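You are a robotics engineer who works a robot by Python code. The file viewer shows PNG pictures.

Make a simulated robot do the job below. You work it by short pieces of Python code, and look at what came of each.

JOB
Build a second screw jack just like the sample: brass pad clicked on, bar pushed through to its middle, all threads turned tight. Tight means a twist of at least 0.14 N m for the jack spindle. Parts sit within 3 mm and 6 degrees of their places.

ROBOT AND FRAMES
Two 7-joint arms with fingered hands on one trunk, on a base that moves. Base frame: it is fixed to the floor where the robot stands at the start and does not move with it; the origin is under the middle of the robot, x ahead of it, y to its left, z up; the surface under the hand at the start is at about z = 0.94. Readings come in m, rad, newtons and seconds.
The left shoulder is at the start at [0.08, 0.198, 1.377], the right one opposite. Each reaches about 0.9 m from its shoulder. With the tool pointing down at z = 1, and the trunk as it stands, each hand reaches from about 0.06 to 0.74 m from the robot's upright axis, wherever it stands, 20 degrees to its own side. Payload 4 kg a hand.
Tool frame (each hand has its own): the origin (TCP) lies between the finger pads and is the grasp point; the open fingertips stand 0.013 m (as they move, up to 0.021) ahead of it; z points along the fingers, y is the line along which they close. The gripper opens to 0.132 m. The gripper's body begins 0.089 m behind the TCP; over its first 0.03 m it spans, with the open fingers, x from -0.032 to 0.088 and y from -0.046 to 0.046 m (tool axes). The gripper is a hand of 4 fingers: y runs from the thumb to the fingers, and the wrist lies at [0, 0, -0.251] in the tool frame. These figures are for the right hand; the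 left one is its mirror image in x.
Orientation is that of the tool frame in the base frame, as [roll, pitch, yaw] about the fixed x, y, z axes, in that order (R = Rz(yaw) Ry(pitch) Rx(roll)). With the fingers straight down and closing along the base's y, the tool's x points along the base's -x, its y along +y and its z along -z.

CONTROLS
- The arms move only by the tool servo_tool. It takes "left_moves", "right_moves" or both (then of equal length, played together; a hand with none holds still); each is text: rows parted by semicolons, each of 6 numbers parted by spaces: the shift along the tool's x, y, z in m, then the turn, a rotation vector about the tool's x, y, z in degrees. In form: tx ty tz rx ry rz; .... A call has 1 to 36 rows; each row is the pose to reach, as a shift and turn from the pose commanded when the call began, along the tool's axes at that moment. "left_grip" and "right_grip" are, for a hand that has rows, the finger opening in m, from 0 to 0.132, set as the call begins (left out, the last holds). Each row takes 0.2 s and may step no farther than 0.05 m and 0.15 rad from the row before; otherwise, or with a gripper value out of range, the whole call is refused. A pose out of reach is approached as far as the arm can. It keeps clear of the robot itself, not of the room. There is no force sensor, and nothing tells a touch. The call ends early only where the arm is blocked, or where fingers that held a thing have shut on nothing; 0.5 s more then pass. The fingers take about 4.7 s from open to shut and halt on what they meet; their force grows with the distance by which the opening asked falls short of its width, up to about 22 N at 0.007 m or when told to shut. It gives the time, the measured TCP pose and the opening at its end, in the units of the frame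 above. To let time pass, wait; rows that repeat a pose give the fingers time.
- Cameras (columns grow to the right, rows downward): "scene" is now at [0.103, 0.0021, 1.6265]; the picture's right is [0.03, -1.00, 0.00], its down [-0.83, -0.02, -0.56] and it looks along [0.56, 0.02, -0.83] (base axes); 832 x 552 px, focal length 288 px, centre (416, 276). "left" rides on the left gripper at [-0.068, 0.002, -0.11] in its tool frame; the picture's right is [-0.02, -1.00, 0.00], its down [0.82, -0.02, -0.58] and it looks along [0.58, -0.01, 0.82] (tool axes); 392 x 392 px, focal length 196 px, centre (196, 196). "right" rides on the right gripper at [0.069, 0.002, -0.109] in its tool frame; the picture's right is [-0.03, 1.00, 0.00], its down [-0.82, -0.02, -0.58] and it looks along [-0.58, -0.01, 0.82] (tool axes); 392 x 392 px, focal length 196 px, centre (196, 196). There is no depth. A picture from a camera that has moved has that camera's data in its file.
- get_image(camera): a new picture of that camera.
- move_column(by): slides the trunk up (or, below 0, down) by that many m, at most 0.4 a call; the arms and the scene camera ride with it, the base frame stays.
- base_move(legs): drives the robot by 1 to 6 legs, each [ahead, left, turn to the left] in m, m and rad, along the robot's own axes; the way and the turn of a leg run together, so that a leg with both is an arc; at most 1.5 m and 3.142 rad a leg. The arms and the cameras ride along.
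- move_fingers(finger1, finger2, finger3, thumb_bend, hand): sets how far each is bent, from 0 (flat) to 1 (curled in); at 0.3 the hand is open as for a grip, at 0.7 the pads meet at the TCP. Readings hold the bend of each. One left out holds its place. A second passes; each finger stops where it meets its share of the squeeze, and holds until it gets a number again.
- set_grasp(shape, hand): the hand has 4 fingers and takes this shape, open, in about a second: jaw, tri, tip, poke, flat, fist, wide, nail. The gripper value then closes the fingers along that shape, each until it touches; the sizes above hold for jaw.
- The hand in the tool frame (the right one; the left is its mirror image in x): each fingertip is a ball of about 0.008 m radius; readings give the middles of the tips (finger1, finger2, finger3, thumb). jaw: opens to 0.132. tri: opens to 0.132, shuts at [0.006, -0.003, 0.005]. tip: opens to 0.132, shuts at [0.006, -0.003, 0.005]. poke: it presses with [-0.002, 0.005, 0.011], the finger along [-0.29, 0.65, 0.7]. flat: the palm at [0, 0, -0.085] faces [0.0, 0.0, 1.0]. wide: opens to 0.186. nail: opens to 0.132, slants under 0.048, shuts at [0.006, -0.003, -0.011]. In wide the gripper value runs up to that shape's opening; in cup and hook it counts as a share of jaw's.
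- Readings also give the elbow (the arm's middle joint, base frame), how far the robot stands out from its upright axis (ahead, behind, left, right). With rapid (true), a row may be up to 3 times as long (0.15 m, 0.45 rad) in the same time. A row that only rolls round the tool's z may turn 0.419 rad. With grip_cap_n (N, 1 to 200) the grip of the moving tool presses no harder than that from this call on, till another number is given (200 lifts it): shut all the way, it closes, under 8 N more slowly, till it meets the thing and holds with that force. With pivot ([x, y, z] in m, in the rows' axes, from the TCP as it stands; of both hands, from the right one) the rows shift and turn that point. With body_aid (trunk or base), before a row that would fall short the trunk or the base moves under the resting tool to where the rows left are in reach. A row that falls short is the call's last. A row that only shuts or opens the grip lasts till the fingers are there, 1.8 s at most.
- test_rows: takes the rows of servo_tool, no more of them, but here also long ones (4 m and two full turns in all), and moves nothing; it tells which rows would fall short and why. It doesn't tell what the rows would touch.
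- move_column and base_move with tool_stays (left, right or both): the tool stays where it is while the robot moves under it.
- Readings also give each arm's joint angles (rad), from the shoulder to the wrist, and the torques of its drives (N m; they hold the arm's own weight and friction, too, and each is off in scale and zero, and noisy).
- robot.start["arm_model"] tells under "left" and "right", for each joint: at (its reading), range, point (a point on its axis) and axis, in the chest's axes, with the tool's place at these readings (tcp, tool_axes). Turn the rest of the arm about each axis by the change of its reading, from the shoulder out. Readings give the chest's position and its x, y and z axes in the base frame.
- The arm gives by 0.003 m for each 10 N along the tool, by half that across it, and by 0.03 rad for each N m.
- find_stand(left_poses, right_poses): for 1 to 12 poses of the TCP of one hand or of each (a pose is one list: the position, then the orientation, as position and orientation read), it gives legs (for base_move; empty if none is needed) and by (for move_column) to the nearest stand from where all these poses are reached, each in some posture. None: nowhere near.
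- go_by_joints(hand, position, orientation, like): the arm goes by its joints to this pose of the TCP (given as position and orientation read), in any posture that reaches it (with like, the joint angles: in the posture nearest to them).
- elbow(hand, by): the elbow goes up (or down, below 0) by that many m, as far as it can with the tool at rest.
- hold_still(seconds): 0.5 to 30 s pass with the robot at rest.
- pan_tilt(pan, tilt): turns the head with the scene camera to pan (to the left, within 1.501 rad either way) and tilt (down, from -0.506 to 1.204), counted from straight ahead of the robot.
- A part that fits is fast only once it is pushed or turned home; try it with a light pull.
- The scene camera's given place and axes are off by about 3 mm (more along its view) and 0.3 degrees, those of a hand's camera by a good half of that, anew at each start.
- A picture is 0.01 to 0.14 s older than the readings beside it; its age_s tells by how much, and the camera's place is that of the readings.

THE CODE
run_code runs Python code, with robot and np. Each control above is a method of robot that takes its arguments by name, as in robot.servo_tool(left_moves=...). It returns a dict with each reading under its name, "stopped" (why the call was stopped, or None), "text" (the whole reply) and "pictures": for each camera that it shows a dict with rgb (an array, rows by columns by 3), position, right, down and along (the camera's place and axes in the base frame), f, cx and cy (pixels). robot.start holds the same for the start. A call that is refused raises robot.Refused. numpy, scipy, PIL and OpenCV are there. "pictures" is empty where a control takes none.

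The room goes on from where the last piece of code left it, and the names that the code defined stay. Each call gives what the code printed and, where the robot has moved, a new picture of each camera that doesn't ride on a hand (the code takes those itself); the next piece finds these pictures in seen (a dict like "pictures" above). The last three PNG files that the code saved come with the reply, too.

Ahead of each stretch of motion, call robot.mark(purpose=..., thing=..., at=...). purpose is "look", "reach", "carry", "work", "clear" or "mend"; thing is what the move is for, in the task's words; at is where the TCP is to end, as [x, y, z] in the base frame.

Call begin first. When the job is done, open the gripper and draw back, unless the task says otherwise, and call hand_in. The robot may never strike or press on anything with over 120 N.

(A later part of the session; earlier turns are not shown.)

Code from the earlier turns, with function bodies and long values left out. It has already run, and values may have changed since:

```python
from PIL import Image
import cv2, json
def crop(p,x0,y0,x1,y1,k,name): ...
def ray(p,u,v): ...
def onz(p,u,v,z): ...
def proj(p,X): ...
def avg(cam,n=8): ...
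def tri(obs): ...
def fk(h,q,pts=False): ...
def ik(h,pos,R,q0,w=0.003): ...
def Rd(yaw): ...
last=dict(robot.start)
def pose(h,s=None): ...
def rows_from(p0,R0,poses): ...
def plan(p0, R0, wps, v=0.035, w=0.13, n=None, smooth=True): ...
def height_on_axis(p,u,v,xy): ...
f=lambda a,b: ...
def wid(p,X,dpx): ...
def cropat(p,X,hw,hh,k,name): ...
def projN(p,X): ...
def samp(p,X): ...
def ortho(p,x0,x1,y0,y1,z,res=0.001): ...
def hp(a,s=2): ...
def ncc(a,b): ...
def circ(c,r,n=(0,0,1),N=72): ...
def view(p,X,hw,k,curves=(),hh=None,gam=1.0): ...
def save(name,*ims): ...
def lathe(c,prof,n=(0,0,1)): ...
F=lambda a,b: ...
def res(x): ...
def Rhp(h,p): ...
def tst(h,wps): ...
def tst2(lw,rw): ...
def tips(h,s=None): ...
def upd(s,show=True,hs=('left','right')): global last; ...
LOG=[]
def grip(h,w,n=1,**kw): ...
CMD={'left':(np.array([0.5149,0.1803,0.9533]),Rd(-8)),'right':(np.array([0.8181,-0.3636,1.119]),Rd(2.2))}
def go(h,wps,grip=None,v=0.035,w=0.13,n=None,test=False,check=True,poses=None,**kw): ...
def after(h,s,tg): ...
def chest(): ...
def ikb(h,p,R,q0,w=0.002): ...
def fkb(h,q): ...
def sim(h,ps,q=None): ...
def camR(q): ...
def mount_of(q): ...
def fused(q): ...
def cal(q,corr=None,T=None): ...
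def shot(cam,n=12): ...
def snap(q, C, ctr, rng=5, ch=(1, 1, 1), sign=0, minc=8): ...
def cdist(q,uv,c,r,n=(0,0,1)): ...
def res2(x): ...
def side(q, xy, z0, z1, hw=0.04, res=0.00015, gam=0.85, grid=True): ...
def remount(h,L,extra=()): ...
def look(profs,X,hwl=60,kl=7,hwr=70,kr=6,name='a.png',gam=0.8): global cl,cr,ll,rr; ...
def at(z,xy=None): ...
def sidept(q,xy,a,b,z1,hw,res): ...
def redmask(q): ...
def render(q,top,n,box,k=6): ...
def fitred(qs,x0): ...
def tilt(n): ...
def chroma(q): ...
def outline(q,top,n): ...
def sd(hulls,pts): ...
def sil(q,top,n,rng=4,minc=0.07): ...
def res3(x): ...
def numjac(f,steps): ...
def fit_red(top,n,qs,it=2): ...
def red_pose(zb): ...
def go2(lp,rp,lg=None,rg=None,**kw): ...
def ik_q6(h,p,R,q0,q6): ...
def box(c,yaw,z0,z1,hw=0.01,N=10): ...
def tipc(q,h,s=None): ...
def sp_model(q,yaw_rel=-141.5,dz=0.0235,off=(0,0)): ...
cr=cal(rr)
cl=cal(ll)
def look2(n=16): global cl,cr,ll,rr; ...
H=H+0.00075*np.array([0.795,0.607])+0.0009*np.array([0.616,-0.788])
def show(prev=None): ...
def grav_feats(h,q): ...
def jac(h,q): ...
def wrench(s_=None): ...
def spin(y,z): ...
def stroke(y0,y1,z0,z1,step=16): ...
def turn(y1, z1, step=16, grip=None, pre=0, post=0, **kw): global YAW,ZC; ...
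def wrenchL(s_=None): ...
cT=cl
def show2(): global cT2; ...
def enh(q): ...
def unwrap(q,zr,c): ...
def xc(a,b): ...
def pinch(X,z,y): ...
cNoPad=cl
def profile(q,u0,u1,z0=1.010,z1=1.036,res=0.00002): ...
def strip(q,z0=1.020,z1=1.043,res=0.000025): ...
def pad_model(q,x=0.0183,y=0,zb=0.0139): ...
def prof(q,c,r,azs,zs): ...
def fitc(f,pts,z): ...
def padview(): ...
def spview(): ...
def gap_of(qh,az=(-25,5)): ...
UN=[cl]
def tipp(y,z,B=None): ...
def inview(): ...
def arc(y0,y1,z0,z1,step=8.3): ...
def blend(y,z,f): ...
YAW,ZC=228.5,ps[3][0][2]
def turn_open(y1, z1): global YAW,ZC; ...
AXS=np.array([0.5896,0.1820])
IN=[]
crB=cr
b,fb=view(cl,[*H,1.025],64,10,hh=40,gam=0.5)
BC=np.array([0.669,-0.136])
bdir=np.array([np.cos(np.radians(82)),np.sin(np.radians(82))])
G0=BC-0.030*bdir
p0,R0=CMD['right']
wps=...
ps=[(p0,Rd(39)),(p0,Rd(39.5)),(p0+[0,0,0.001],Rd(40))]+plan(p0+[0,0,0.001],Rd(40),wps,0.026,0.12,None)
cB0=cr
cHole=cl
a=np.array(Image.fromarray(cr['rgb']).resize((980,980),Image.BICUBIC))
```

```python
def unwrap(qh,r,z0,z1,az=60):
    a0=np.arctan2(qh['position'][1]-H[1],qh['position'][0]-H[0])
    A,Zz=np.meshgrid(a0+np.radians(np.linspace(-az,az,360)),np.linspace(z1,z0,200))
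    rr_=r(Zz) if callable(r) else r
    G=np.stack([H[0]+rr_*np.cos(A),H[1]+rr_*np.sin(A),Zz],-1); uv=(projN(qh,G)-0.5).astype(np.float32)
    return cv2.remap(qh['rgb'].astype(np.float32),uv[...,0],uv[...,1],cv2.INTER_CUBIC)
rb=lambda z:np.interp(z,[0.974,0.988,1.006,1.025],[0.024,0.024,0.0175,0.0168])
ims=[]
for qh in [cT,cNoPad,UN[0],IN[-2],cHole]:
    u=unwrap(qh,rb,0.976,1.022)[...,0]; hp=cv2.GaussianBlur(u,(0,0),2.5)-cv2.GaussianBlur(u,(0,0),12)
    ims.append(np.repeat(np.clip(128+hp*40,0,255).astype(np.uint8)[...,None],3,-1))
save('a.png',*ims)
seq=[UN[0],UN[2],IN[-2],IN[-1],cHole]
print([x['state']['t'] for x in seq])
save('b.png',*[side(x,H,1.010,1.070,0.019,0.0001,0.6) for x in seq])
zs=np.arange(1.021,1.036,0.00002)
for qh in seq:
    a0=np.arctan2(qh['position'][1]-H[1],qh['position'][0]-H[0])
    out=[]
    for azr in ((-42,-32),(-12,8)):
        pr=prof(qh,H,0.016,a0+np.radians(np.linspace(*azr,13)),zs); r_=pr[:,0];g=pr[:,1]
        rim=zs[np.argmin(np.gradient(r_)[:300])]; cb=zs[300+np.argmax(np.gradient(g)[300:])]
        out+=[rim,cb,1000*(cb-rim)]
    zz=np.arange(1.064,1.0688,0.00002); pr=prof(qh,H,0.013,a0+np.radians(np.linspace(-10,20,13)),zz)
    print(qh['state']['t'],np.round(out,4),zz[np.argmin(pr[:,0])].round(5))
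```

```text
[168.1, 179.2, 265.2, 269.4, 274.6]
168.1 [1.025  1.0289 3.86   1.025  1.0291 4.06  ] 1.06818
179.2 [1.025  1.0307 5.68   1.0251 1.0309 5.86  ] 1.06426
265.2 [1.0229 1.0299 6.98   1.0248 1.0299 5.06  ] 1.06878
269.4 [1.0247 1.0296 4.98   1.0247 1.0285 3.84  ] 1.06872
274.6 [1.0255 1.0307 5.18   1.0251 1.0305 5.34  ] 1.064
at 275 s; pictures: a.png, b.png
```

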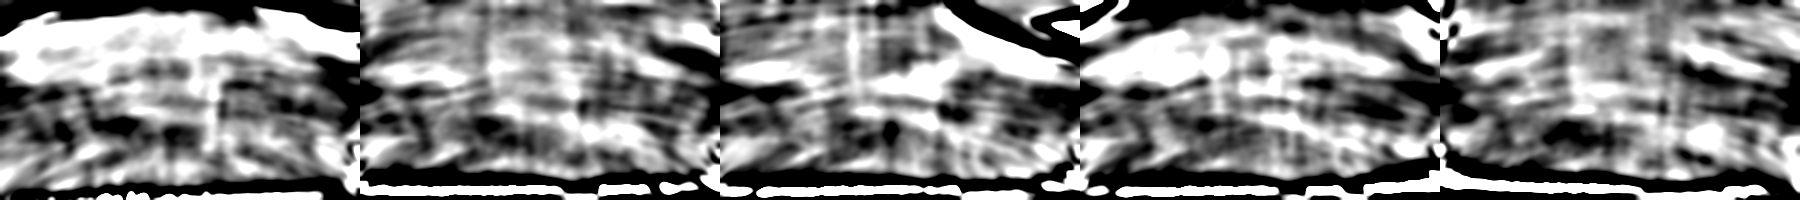

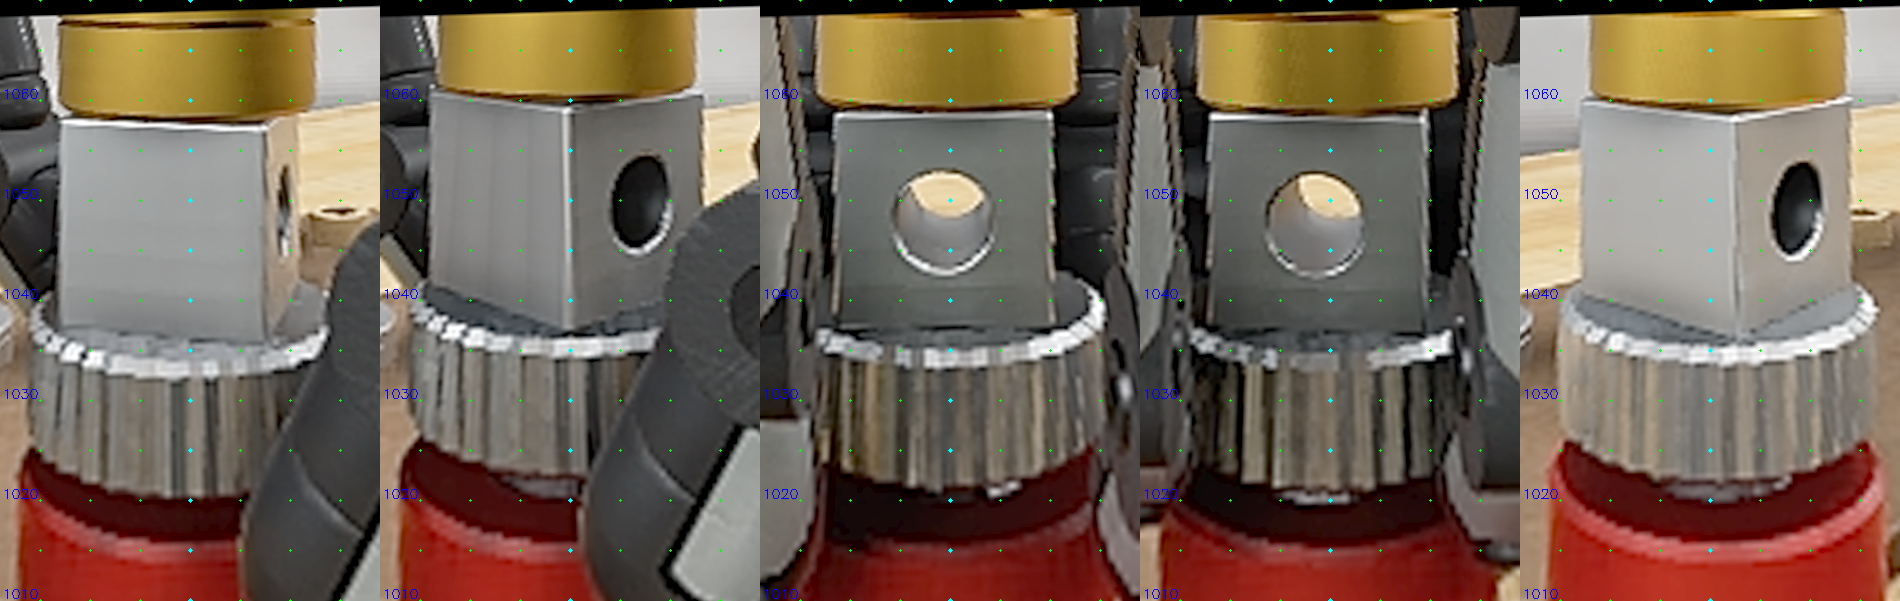

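```python
a,fa=view(cB0,[*BC,0.965],30,9,hh=52,gam=0.6)
look2(30)
b,fb=view(cl,[*BC,0.965],32,14,gam=0.7)
save('a.png',a,b)
e=np.array([np.cos(np.radians(2)),np.sin(np.radians(2))])
print(tst('right',[(at(1.06,[0.68,0.0]),Rd(130)),(at(1.055,AXS+0.097*e),Rd(182)),(at(1.055,AXS+0.04*e),Rd(182))]))
```

```text
origin 165 138 k 9
origin 238 44 k 14
every row is in reach
at 275 s; pictures: scene, a.png
```

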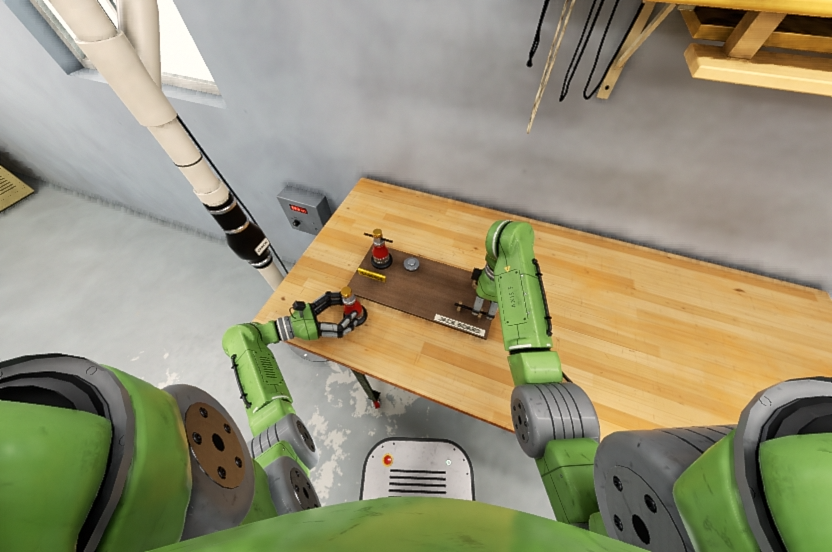

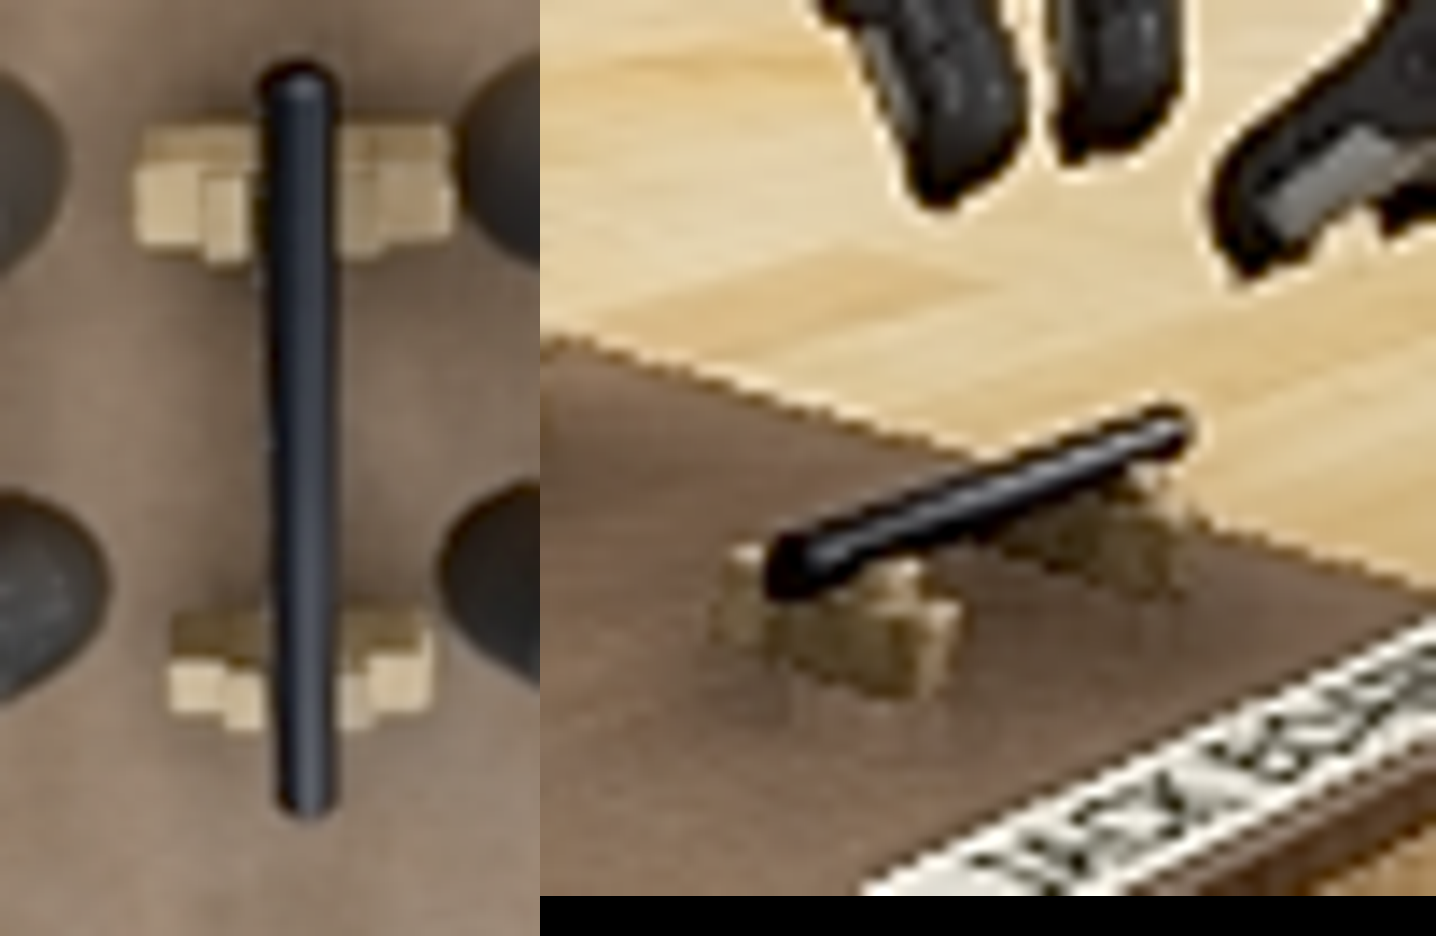

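```python
E1,r1_=tri([fa(298,80),fb(1168,428)]); E2,r2_=tri([fa(307,803),fb(792,570)])
print(E1,r1_,E2,r2_,np.linalg.norm(E1-E2))
for z in (0.964,0.966,0.968,0.97):
    e1=onz(*fa(298,76),z); e2=onz(*fa(307,803),z); d=e2-e1
    print(z,e1.round(4),e2.round(4),np.linalg.norm(d).round(4),np.degrees(np.arctan2(d[1],d[0])).round(1),np.linalg.norm(onz(*fa(260,110),z)-onz(*fa(337,110),z)).round(4))
    d/=np.linalg.norm(d); c_=(e1+e2)/2
    print('   rests',[round(float((onz(*fa(*u),z-0.001)-c_)@d),4) for u in [(225,175),(225,262),(245,675),(245,730)]])
print(tri([fa(430,712),fb(935,612)]),tri([fa(370,728),fb(895,572)]))
```

```text
[ 0.62877263 -0.18591789  0.97417095] [0.0314, 0.0314] [ 0.64459021 -0.11022536  0.97528643] [0.0278, 0.0278] 0.07733562854732377
0.964 [ 0.6603 -0.1773  0.964 ] [ 0.6736 -0.0879  0.964 ] 0.0903 81.6 0.007
   rests [-0.0353, -0.0262, 0.0259, 0.0343]
0.966 [ 0.6602 -0.178   0.966 ] [ 0.6733 -0.0899  0.966 ] 0.0891 81.6 0.0069
   rests [-0.0348, -0.0259, 0.0256, 0.0338]
0.968 [ 0.6601 -0.1788  0.968 ] [ 0.6731 -0.0918  0.968 ] 0.088 81.6 0.0068
   rests [-0.0343, -0.0255, 0.0252, 0.0334]
0.97 [ 0.66   -0.1795  0.97  ] [ 0.6728 -0.0937  0.97  ] 0.0868 81.6 0.0067
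   rests [-0.0339, -0.0252, 0.0249, 0.0329]
(array([ 0.62963232, -0.11349591,  0.97050837]), [0.0281, 0.0281]) (array([ 0.63596066, -0.11662005,  0.97389024]), [0.0283, 0.0283])
at 275 s; pictures: none, as the robot has not moved
```

```python
E1,r1_=tri([fa(298,80),fb(1168-540,428)]); E2,r2_=tri([fa(307,803),fb(792-540,570)])
print(E1,r1_,E2,r2_,np.linalg.norm(E1-E2))
print(tri([fa(430,712),fb(935-540,612)]),tri([fa(370,728),fb(895-540,572)]))
p,R=cr['tcp']; tips=[p+R@np.array(t) for t in last['right_fingertips']]
b,fb=view(cl,[*BC,0.985],40,11,[circ(t,0.008,t-cl['position'],24) for t in tips],gam=0.7)
save('a.png',b)
```

```text
[ 0.66015629 -0.1761965   0.96191497] [0.0004, 0.0004] [ 0.67271904 -0.08728484  0.96263447] [0.0011, 0.0011] 0.089797683329909
(array([ 0.65692416, -0.09590466,  0.95921997]), [0.0007, 0.0007]) (array([ 0.66378076, -0.09720041,  0.9619415 ]), [0.001, 0.001])
origin 233 23 k 11
at 275 s; pictures: a.png
```

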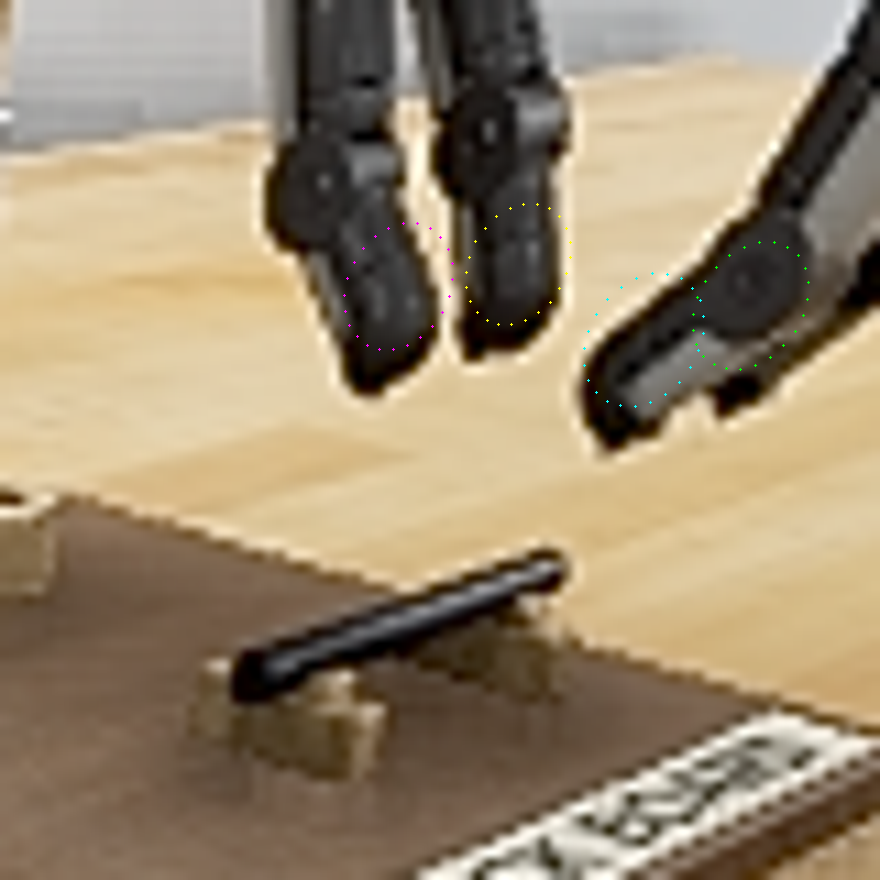

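```python
e1=onz(*fa(298,76),0.9645); e2=onz(*fa(307,803),0.9645); BC=((e1+e2)/2)[:2]; bdir=(e2-e1)[:2]/np.linalg.norm(e2-e1)
dcmd=(cB0['tcp'][0]-CMD['right'][0]); print(dcmd)
G0=BC-0.0245*bdir-dcmd[:2]
robot.mark(purpose='reach',thing='bar',at=at(0.9685,G0).tolist())
go('right',[(at(0.985,G0),Rd(81.6)),(at(0.9688,G0),Rd(81.6))],v=0.011,grip=0.02)
print(wrench())
look2()
def barline(c,d,z,r=0.004):
    n=np.array([-d[1],d[0]]); s=np.linspace(-0.045,0.045,19)
    return [np.array([at(z,c+t*d+k*r*n) for t in s for k in (-1,1)])]
a,fa2=view(cr,[*BC,0.965],45,7,barline(BC,bdir,0.9645),hh=72,gam=0.6)
b,fb=view(cl,[*BC,0.965],32,14,gam=0.7)
save('a.png',a,b)
```

```text
[3.11505492e-04 8.69907906e-05 1.75590542e-04]
t 275.9 stopped None chest [0.1679, -0.0877, 1.4334]
right [0.6643, -0.1559, 0.9705] [3.137, -0.001, -1.721] w 0.0198 q [-0.106, -0.368, 1.257, 0.874, 2.363, 2.204, -0.346] tau [-0.45, 6.31, 14.7, 6.4, 0.02, -0.09, 0.08]
right meas-cmd mm/deg [ 1.28  1.34  1.7  -0.02  0.27 -0.21]
[ 0.72  0.76 -1.04 -0.02 -0.03 -0.08]
origin 150 137 k 7
origin 238 45 k 14
at 276 s; pictures: scene, a.png
```

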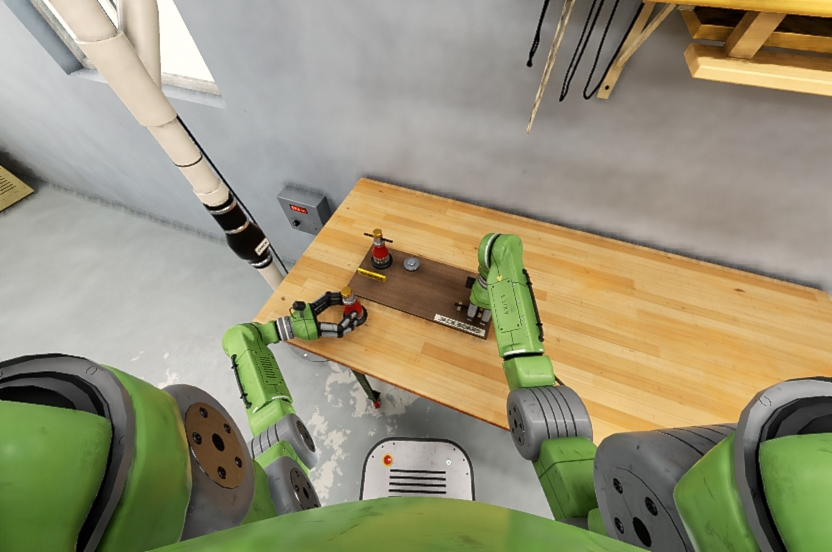

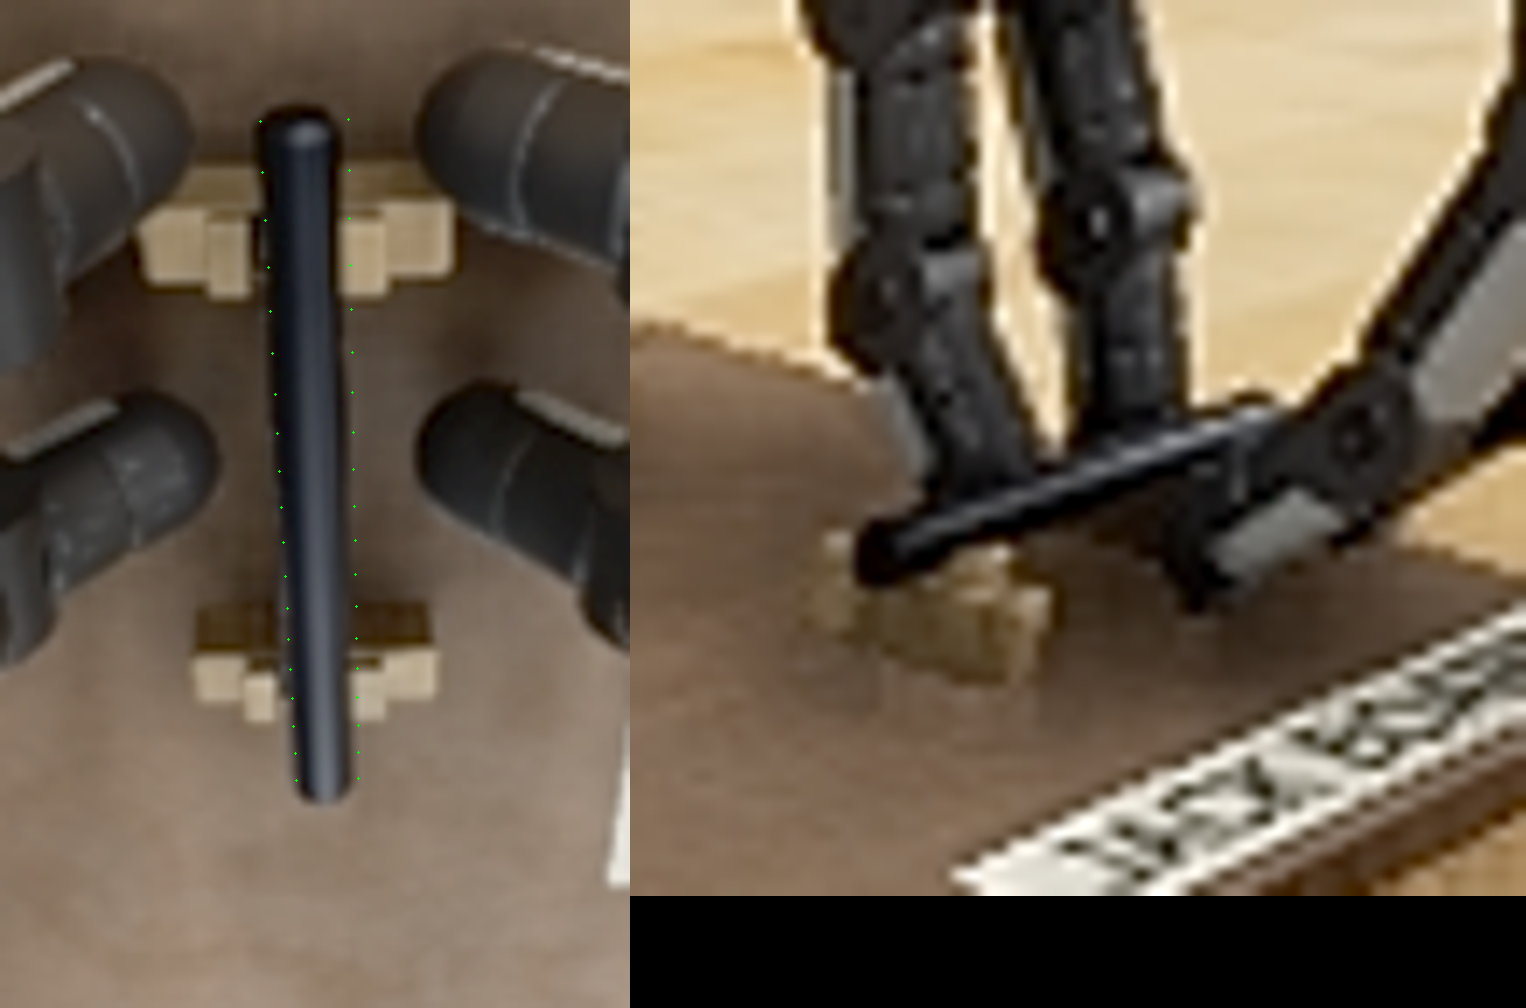

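```python
G1=G0+0.0015*bdir
go('right',None,poses=[(at(0.9682,G1),Rd(81.8))]*5,grip=0.001)
print(last['right_fingertips'],wrench())
look2(); cB1=cr
a,_=view(cr,[*BC,0.965],45,7,hh=72,gam=0.6)
robot.mark(purpose='carry',thing='bar',at=at(1.055,AXS+0.09*e).tolist())
if 0.002<last['right_width']<0.012:
    go('right',[(at(0.995,G1),Rd(83))],n=4)
    look2(); cB2=cr
b=np.array(Image.fromarray((255*(cr['rgb'][137:281,150:240]/255.)**0.6).astype(np.uint8)).resize((630,1008),Image.BICUBIC))
c_,fb=view(cl,[*BC,0.985],32,10,gam=0.7)
save('a.png',a,b,c_); print(last['right_fingertips'],wrench())
```

```text
t 277.4 stopped None chest [0.1679, -0.0878, 1.4334]
right [0.663, -0.1556, 0.9679] [3.139, -0.001, -1.719] w 0.0015 q [-0.106, -0.367, 1.253, 0.874, 2.365, 2.201, -0.342] tau [-0.17, 6.86, 14.59, 6.09, -0.04, -0.06, 0.04]
right meas-cmd mm/deg [-0.24  0.16 -0.3  -0.04  0.16 -0.29]
[[0.0182, 0.0057, 0.0023], [-0.0179, 0.0037, 0.0029], [-0.0176, -0.0041, 0.003], [0.0192, -0.0039, 0.0033]] [ 0.59  0.31 -0.85  0.    0.02 -0.05]
origin 150 138 k 7
origin 241 31 k 10
[[0.0182, 0.0057, 0.0023], [-0.0179, 0.0037, 0.0029], [-0.0176, -0.0041, 0.003], [0.0192, -0.0039, 0.0033]] [ 0.59  0.31 -0.85  0.    0.02 -0.05]
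at 277 s; pictures: scene, a.png
```

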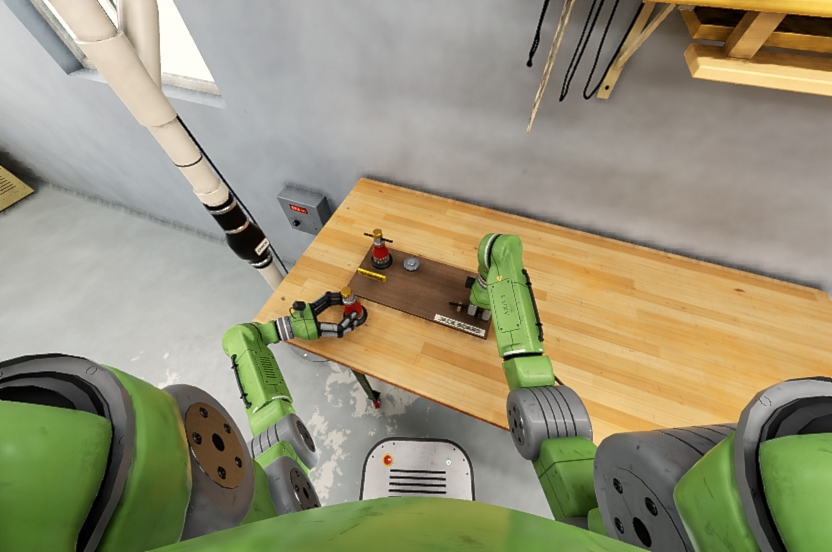

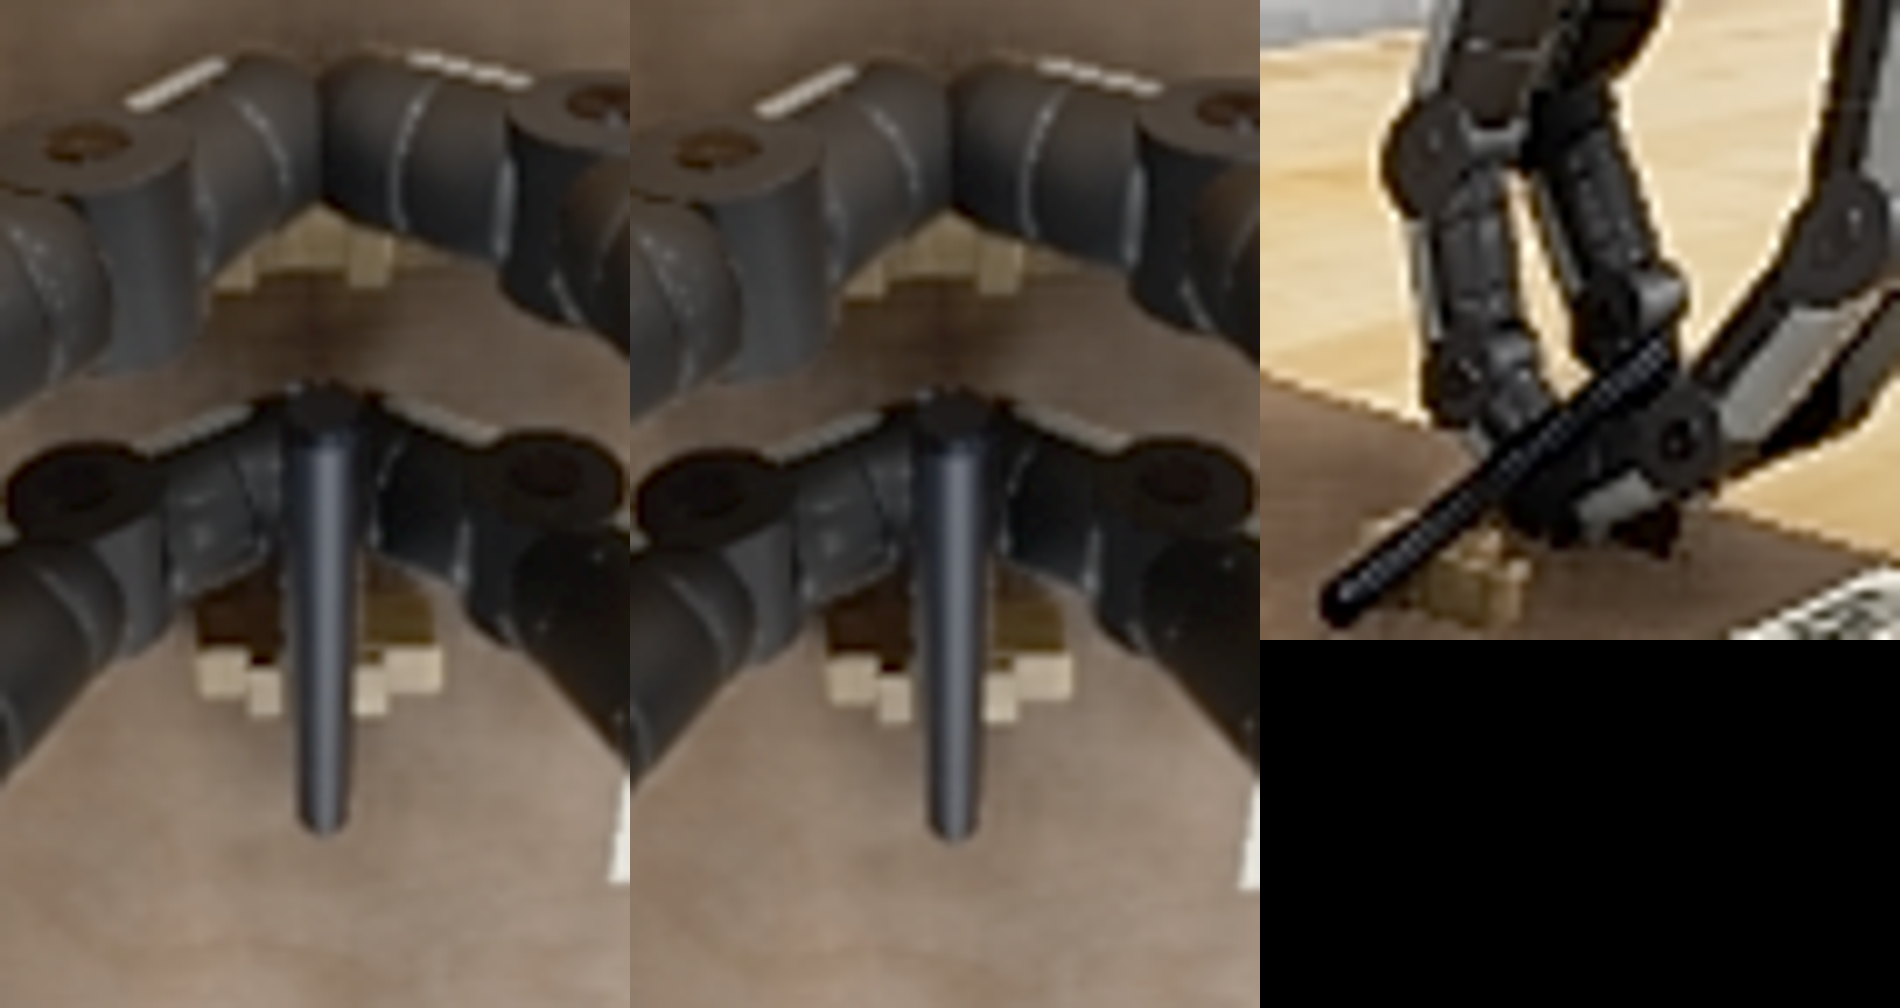

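```python
look2(30)
a,fa=view(cr,[*BC,0.965],45,7,hh=72,gam=0.55)
b,fb=view(cl,[*(BC+0.01*bdir),0.972],32,15,gam=0.55)
sc=shot('scene',30)
c_,fc=view(sc,[*(BC+0.01*bdir),0.972],30,14,gam=0.7)
save('a.png',a,b); save('b.png',c_)
```

```text
origin 150 138 k 7
origin 236 41 k 15
origin 435 276 k 14
at 277 s; pictures: a.png, b.png
```

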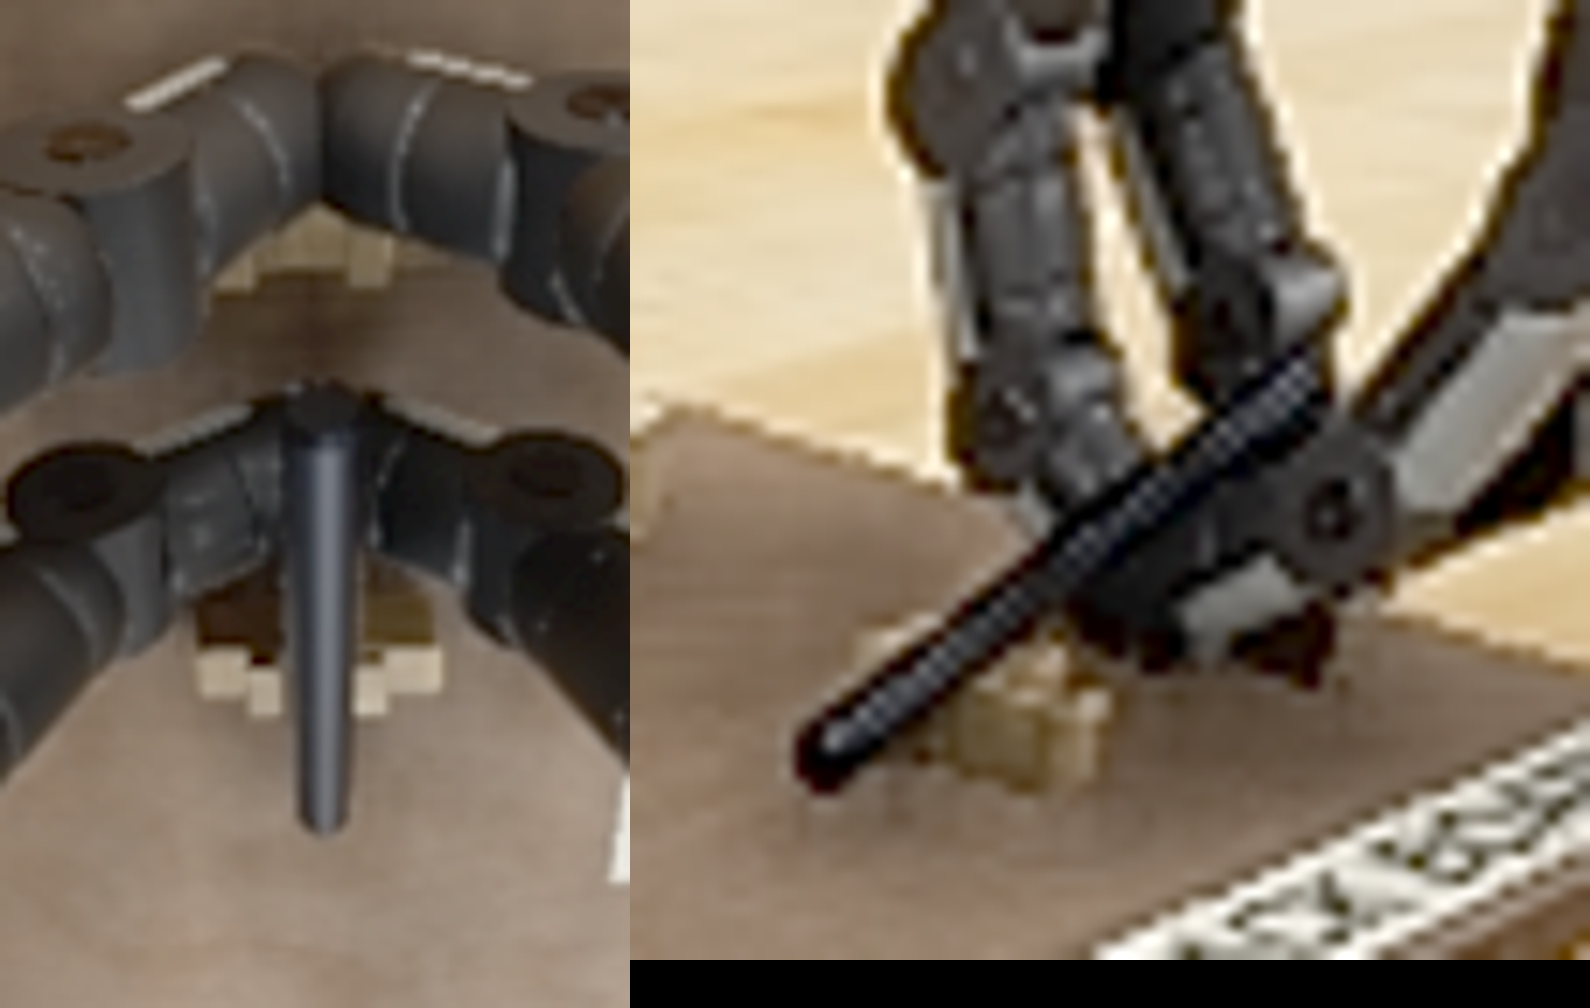

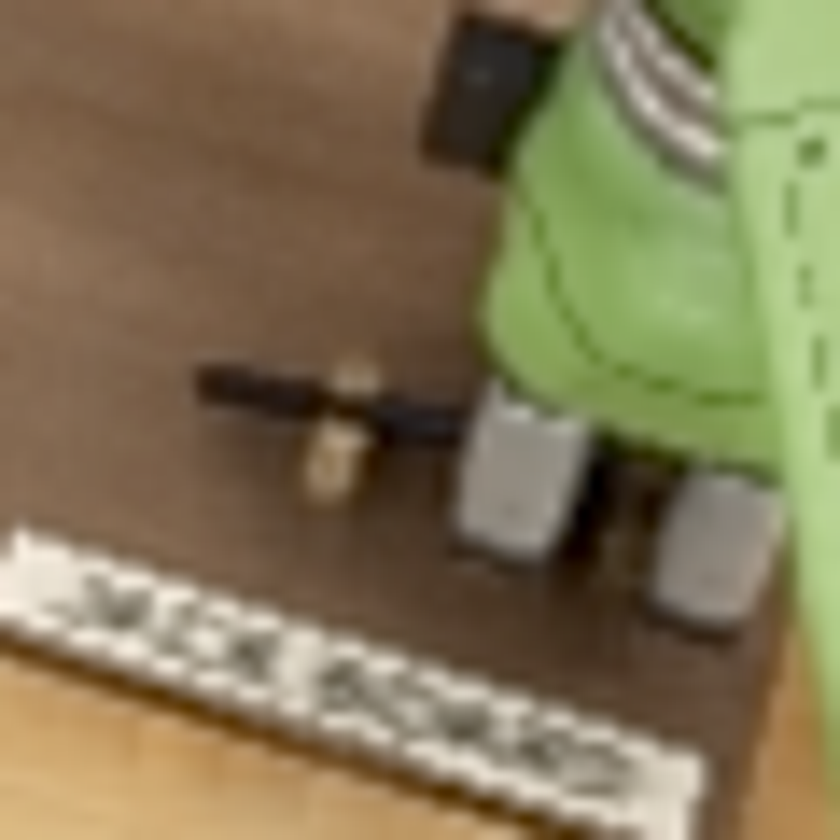

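```python
E1,r1_=tri([fa(320,410),fb(1303-630,368)]); E2,r2_=tri([fa(323,815),fb(820-630,762)])
for E,r_ in((E1,r1_),(E2,r2_)): print(E,r_,'along',(E[:2]-BC)@bdir)
print(np.linalg.norm(E1-E2),np.degrees(np.arcsin((E1-E2)[2]/np.linalg.norm(E1-E2))))
print('tcp along',(cr['tcp'][0][:2]-BC)@bdir,cr['tcp'][0])
print(robot.start['text'][:200]); print(last['right_bend'])
```

```text
[ 0.66225895 -0.15576296  0.9797005 ] [0.0003, 0.0003] along -0.02327799552833102
[ 0.67581331 -0.07061337  0.95531652] [0.0013, 0.0013] along 0.06293893898835481
0.08960330794929565 15.791206937401528
tcp along -0.023192706824149898 [ 0.66337614 -0.1558426   0.96814657]
t: 0.0
left_position: [0.3503, 0.1682, 0.9864]
left_orientation: [-3.142, 0.0, 3.141]
left_width: 0.132
left_shape: jaw
left_bend: [0.3, 0.3, 0.3, 0.3]
left_fingertips: [[-0.0181, 0.0733, 0.0046], [0.
[0.71, 0.72, 0.72, 0.72]
at 277 s; pictures: none, as the robot has not moved
```

```python
print('bar ends, two views of the right camera:',tri([(cB0,165+298/9,138+78/9),fa2(298,127)]),tri([(cB0,165+307/9,138+803/9),fa2(324,787)]))
print('rest corner',tri([(cB0,165+430/9,138+712/9),fa2(437,696)]),tri([(cB0,165+370/9,138+728/9),fa2(385,720)]))
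robot.mark(purpose='mend',thing='bar',at=at(0.9685,G1-0.0105*bdir).tolist())
go('right',None,poses=[(at(0.9683,G1-k*bdir),Rd(81.8)) for k in (0.003,0.007,0.0105,0.0105)],grip=0.018)
look2(30)
a,fa=view(cr,[*BC,0.965],45,7,hh=72,gam=0.55)
b,fb=view(cl,[*(BC+0.01*bdir),0.972],32,15,gam=0.55)
save('a.png',a,b); print(last['right_fingertips'],wrench())
```

```text
bar ends, two views of the right camera: (array([ 0.6597839 , -0.18213024,  0.9770046 ]), [0.0001, 0.0001]) (array([ 0.67278371, -0.09482273,  0.97107642]), [0.0002, 0.0002])
rest corner (array([ 0.65781522, -0.09665081,  0.96035027]), [0.0003, 0.0003]) (array([ 0.66416458, -0.10290051,  0.96887472]), [0.0, 0.0])
t 278.5 stopped None chest [0.1679, -0.0878, 1.4334]
right [0.6614, -0.1654, 0.9696] [3.139, 0.001, -1.719] w 0.0176 q [-0.082, -0.386, 1.265, 0.883, 2.363, 2.204, -0.37] tau [-0.27, 6.01, 14.42, 6.4, -0.17, 0.11, -0.04]
right meas-cmd mm/deg [-0.3   0.75  1.3   0.08  0.14 -0.29]
origin 150 147 k 7
origin 236 41 k 15
[[0.0174, 0.0169, 0.0052], [-0.0181, 0.016, 0.0052], [-0.0181, -0.0162, 0.0055], [0.0182, -0.0173, 0.0045]] [-1.34 -0.66  0.69 -0.02 -0.02  0.03]
at 278 s; pictures: scene, a.png
```

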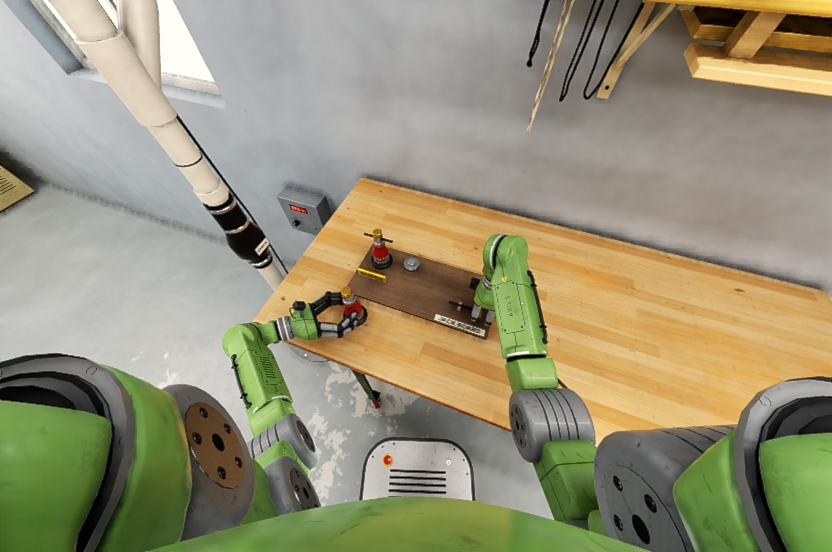

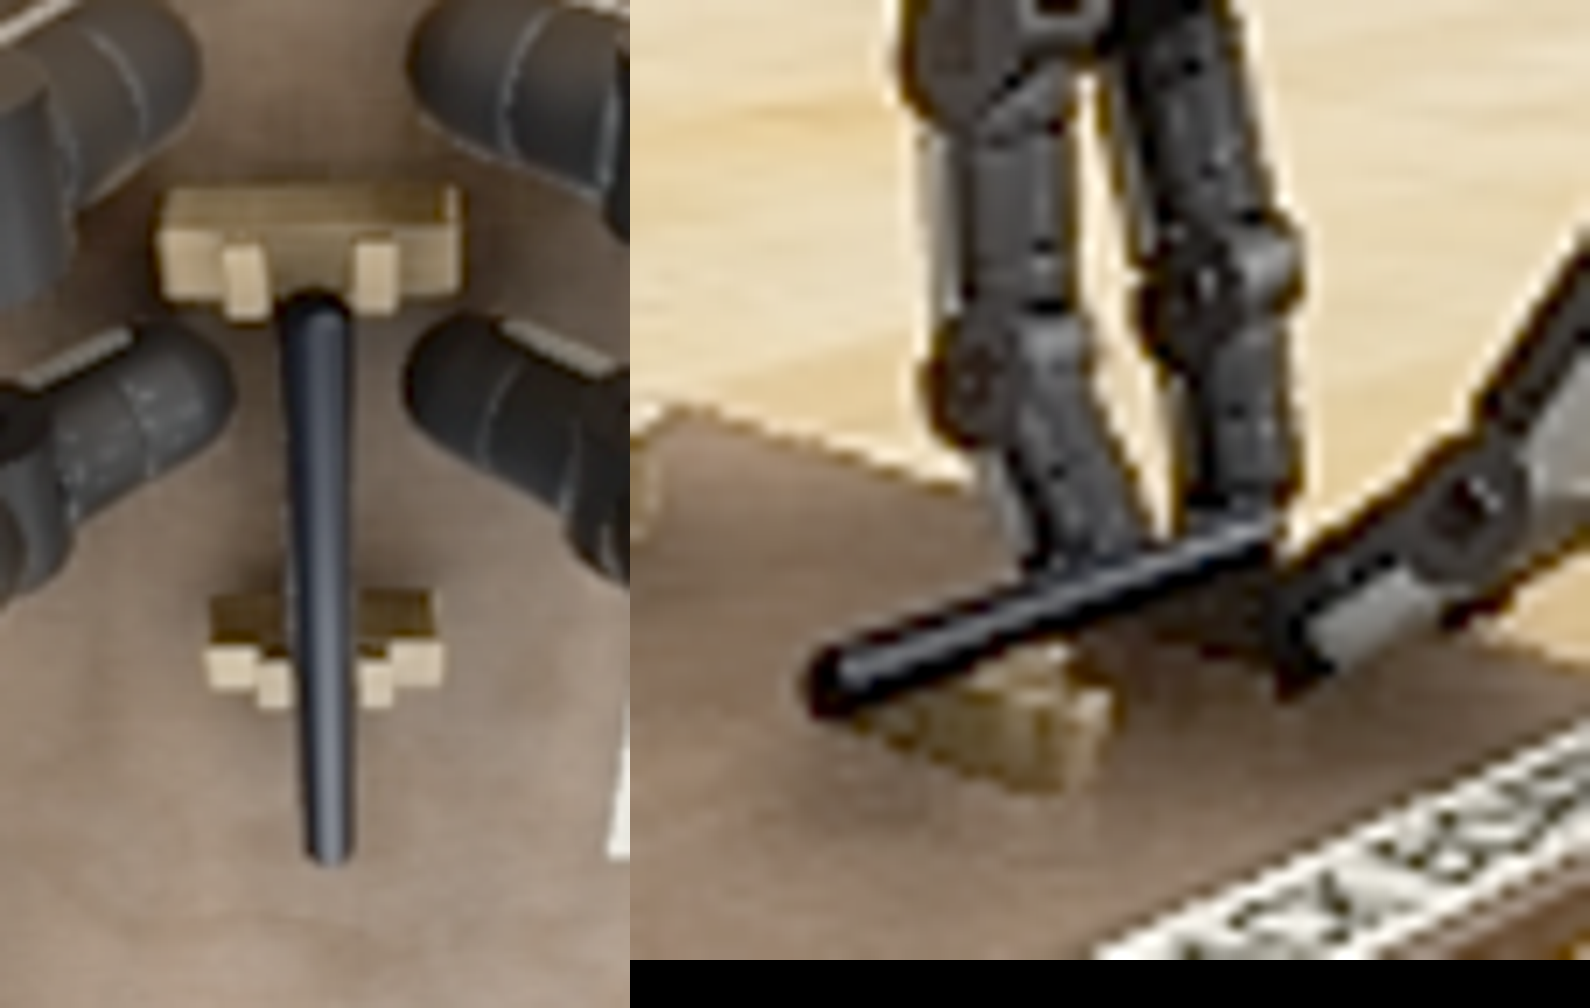

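```python
p,R=cr['tcp']
r1a=onz(*fa(312,300),0.9615); r2a=onz(*fa(325,643),0.9615)
print('rest faces',(r1a[:2]-BC)@bdir,(r2a[:2]-BC)@bdir)
e1=onz(*fa(315,310),0.9655); e2=onz(*fa(329,855),0.9655); d=(e2-e1)[:2]; print(e1,e2,np.linalg.norm(d),np.degrees(np.arctan2(d[1],d[0])),(e1[:2]-BC)@bdir)
d/=np.linalg.norm(d)
mid=(r1a+r2a)[:2]/2; mid=e1[:2]+d*((mid-e1[:2])@d)
# fingers' midline as the same camera sees it
fm=[onz(*fa(305,65),p[2]-0.005),onz(*fa(320,380),p[2]-0.005)]
print('finger mids in tool',[(R.T@(x-p)).round(4) for x in fm])
G2=mid-(p-CMD['right'][0])[:2]; YB=np.degrees(np.arctan2(d[1],d[0])); print(G2,YB,(G2-BC)@bdir)
```

```text
rest faces -0.0260835736789247 0.025592889979676483
[ 0.66256018 -0.16008791  0.9655    ] [ 0.676513   -0.06956892  0.9655    ] 0.09158803989031397 81.23724976491388 -0.027511812441046023
finger mids in tool [array([ 0.0197, -0.    ,  0.005 ]), array([-0.0162,  0.0004,  0.005 ])]
[ 0.66655591 -0.13314903] 81.23724976491388 -0.00027821004270942105
at 278 s; pictures: none, as the robot has not moved
```

```python
G2=G2+0.0005*bdir; YB=81.6
robot.mark(purpose='reach',thing='bar',at=at(0.9715,G2).tolist())
p0=CMD['right'][0]
go('right',[(at(0.984,p0[:2]+0.002*bdir),Rd(YB)),(at(0.984,G2-0.002*bdir),Rd(YB)),(at(0.9715,G2),Rd(YB))],v=0.009)
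look2(); a,fa=view(cr,[*(BC+0.015*bdir),0.965],45,6,hh=72,gam=0.55); b0,_=view(cl,[*(BC+0.01*bdir),0.972],32,12,gam=0.55)
print(wrench())
grip('right',0.0,n=1,grip_cap_n=7)
look2(); b,fa=view(cr,[*(BC+0.015*bdir),0.965],45,6,hh=72,gam=0.55)
c_,fb=view(cl,[*(BC+0.01*bdir),0.972],32,12,gam=0.55)
save('a.png',a,b); save('b.png',b0,c_)
```

```text
t 280.5 stopped None chest [0.168, -0.0877, 1.4334]
right [0.6692, -0.1339, 0.9702] [3.139, -0.001, -1.719] w 0.018 q [-0.157, -0.304, 1.22, 0.85, 2.36, 2.21, -0.297] tau [0.18, 6.46, 14.82, 6.45, -0.01, -0.1, 0.05]
right meas-cmd mm/deg [ 2.57 -1.25 -1.3  -0.03  0.16 -0.09]
origin 151 127 k 6
origin 236 41 k 12
[ 0.51  0.09 -0.92  0.07 -0.03 -0.06]
t 281.7 stopped None chest [0.168, -0.0877, 1.4334]
right [0.6691, -0.1339, 0.97] [3.139, -0.001, -1.719] w 0.0041 q [-0.157, -0.305, 1.218, 0.852, 2.36, 2.208, -0.297] tau [-0.38, 7.38, 14.83, 6.29, -0.06, -0.05, -0.03]
[[0.0184, 0.0085, 0.0047], [-0.0184, 0.0094, 0.0053], [-0.0183, -0.0092, 0.0054], [0.0192, -0.0103, 0.005]] [0.69, 0.69, 0.69, 0.68]
origin 151 127 k 6
origin 236 41 k 12
at 282 s; pictures: scene, a.png, b.png
```

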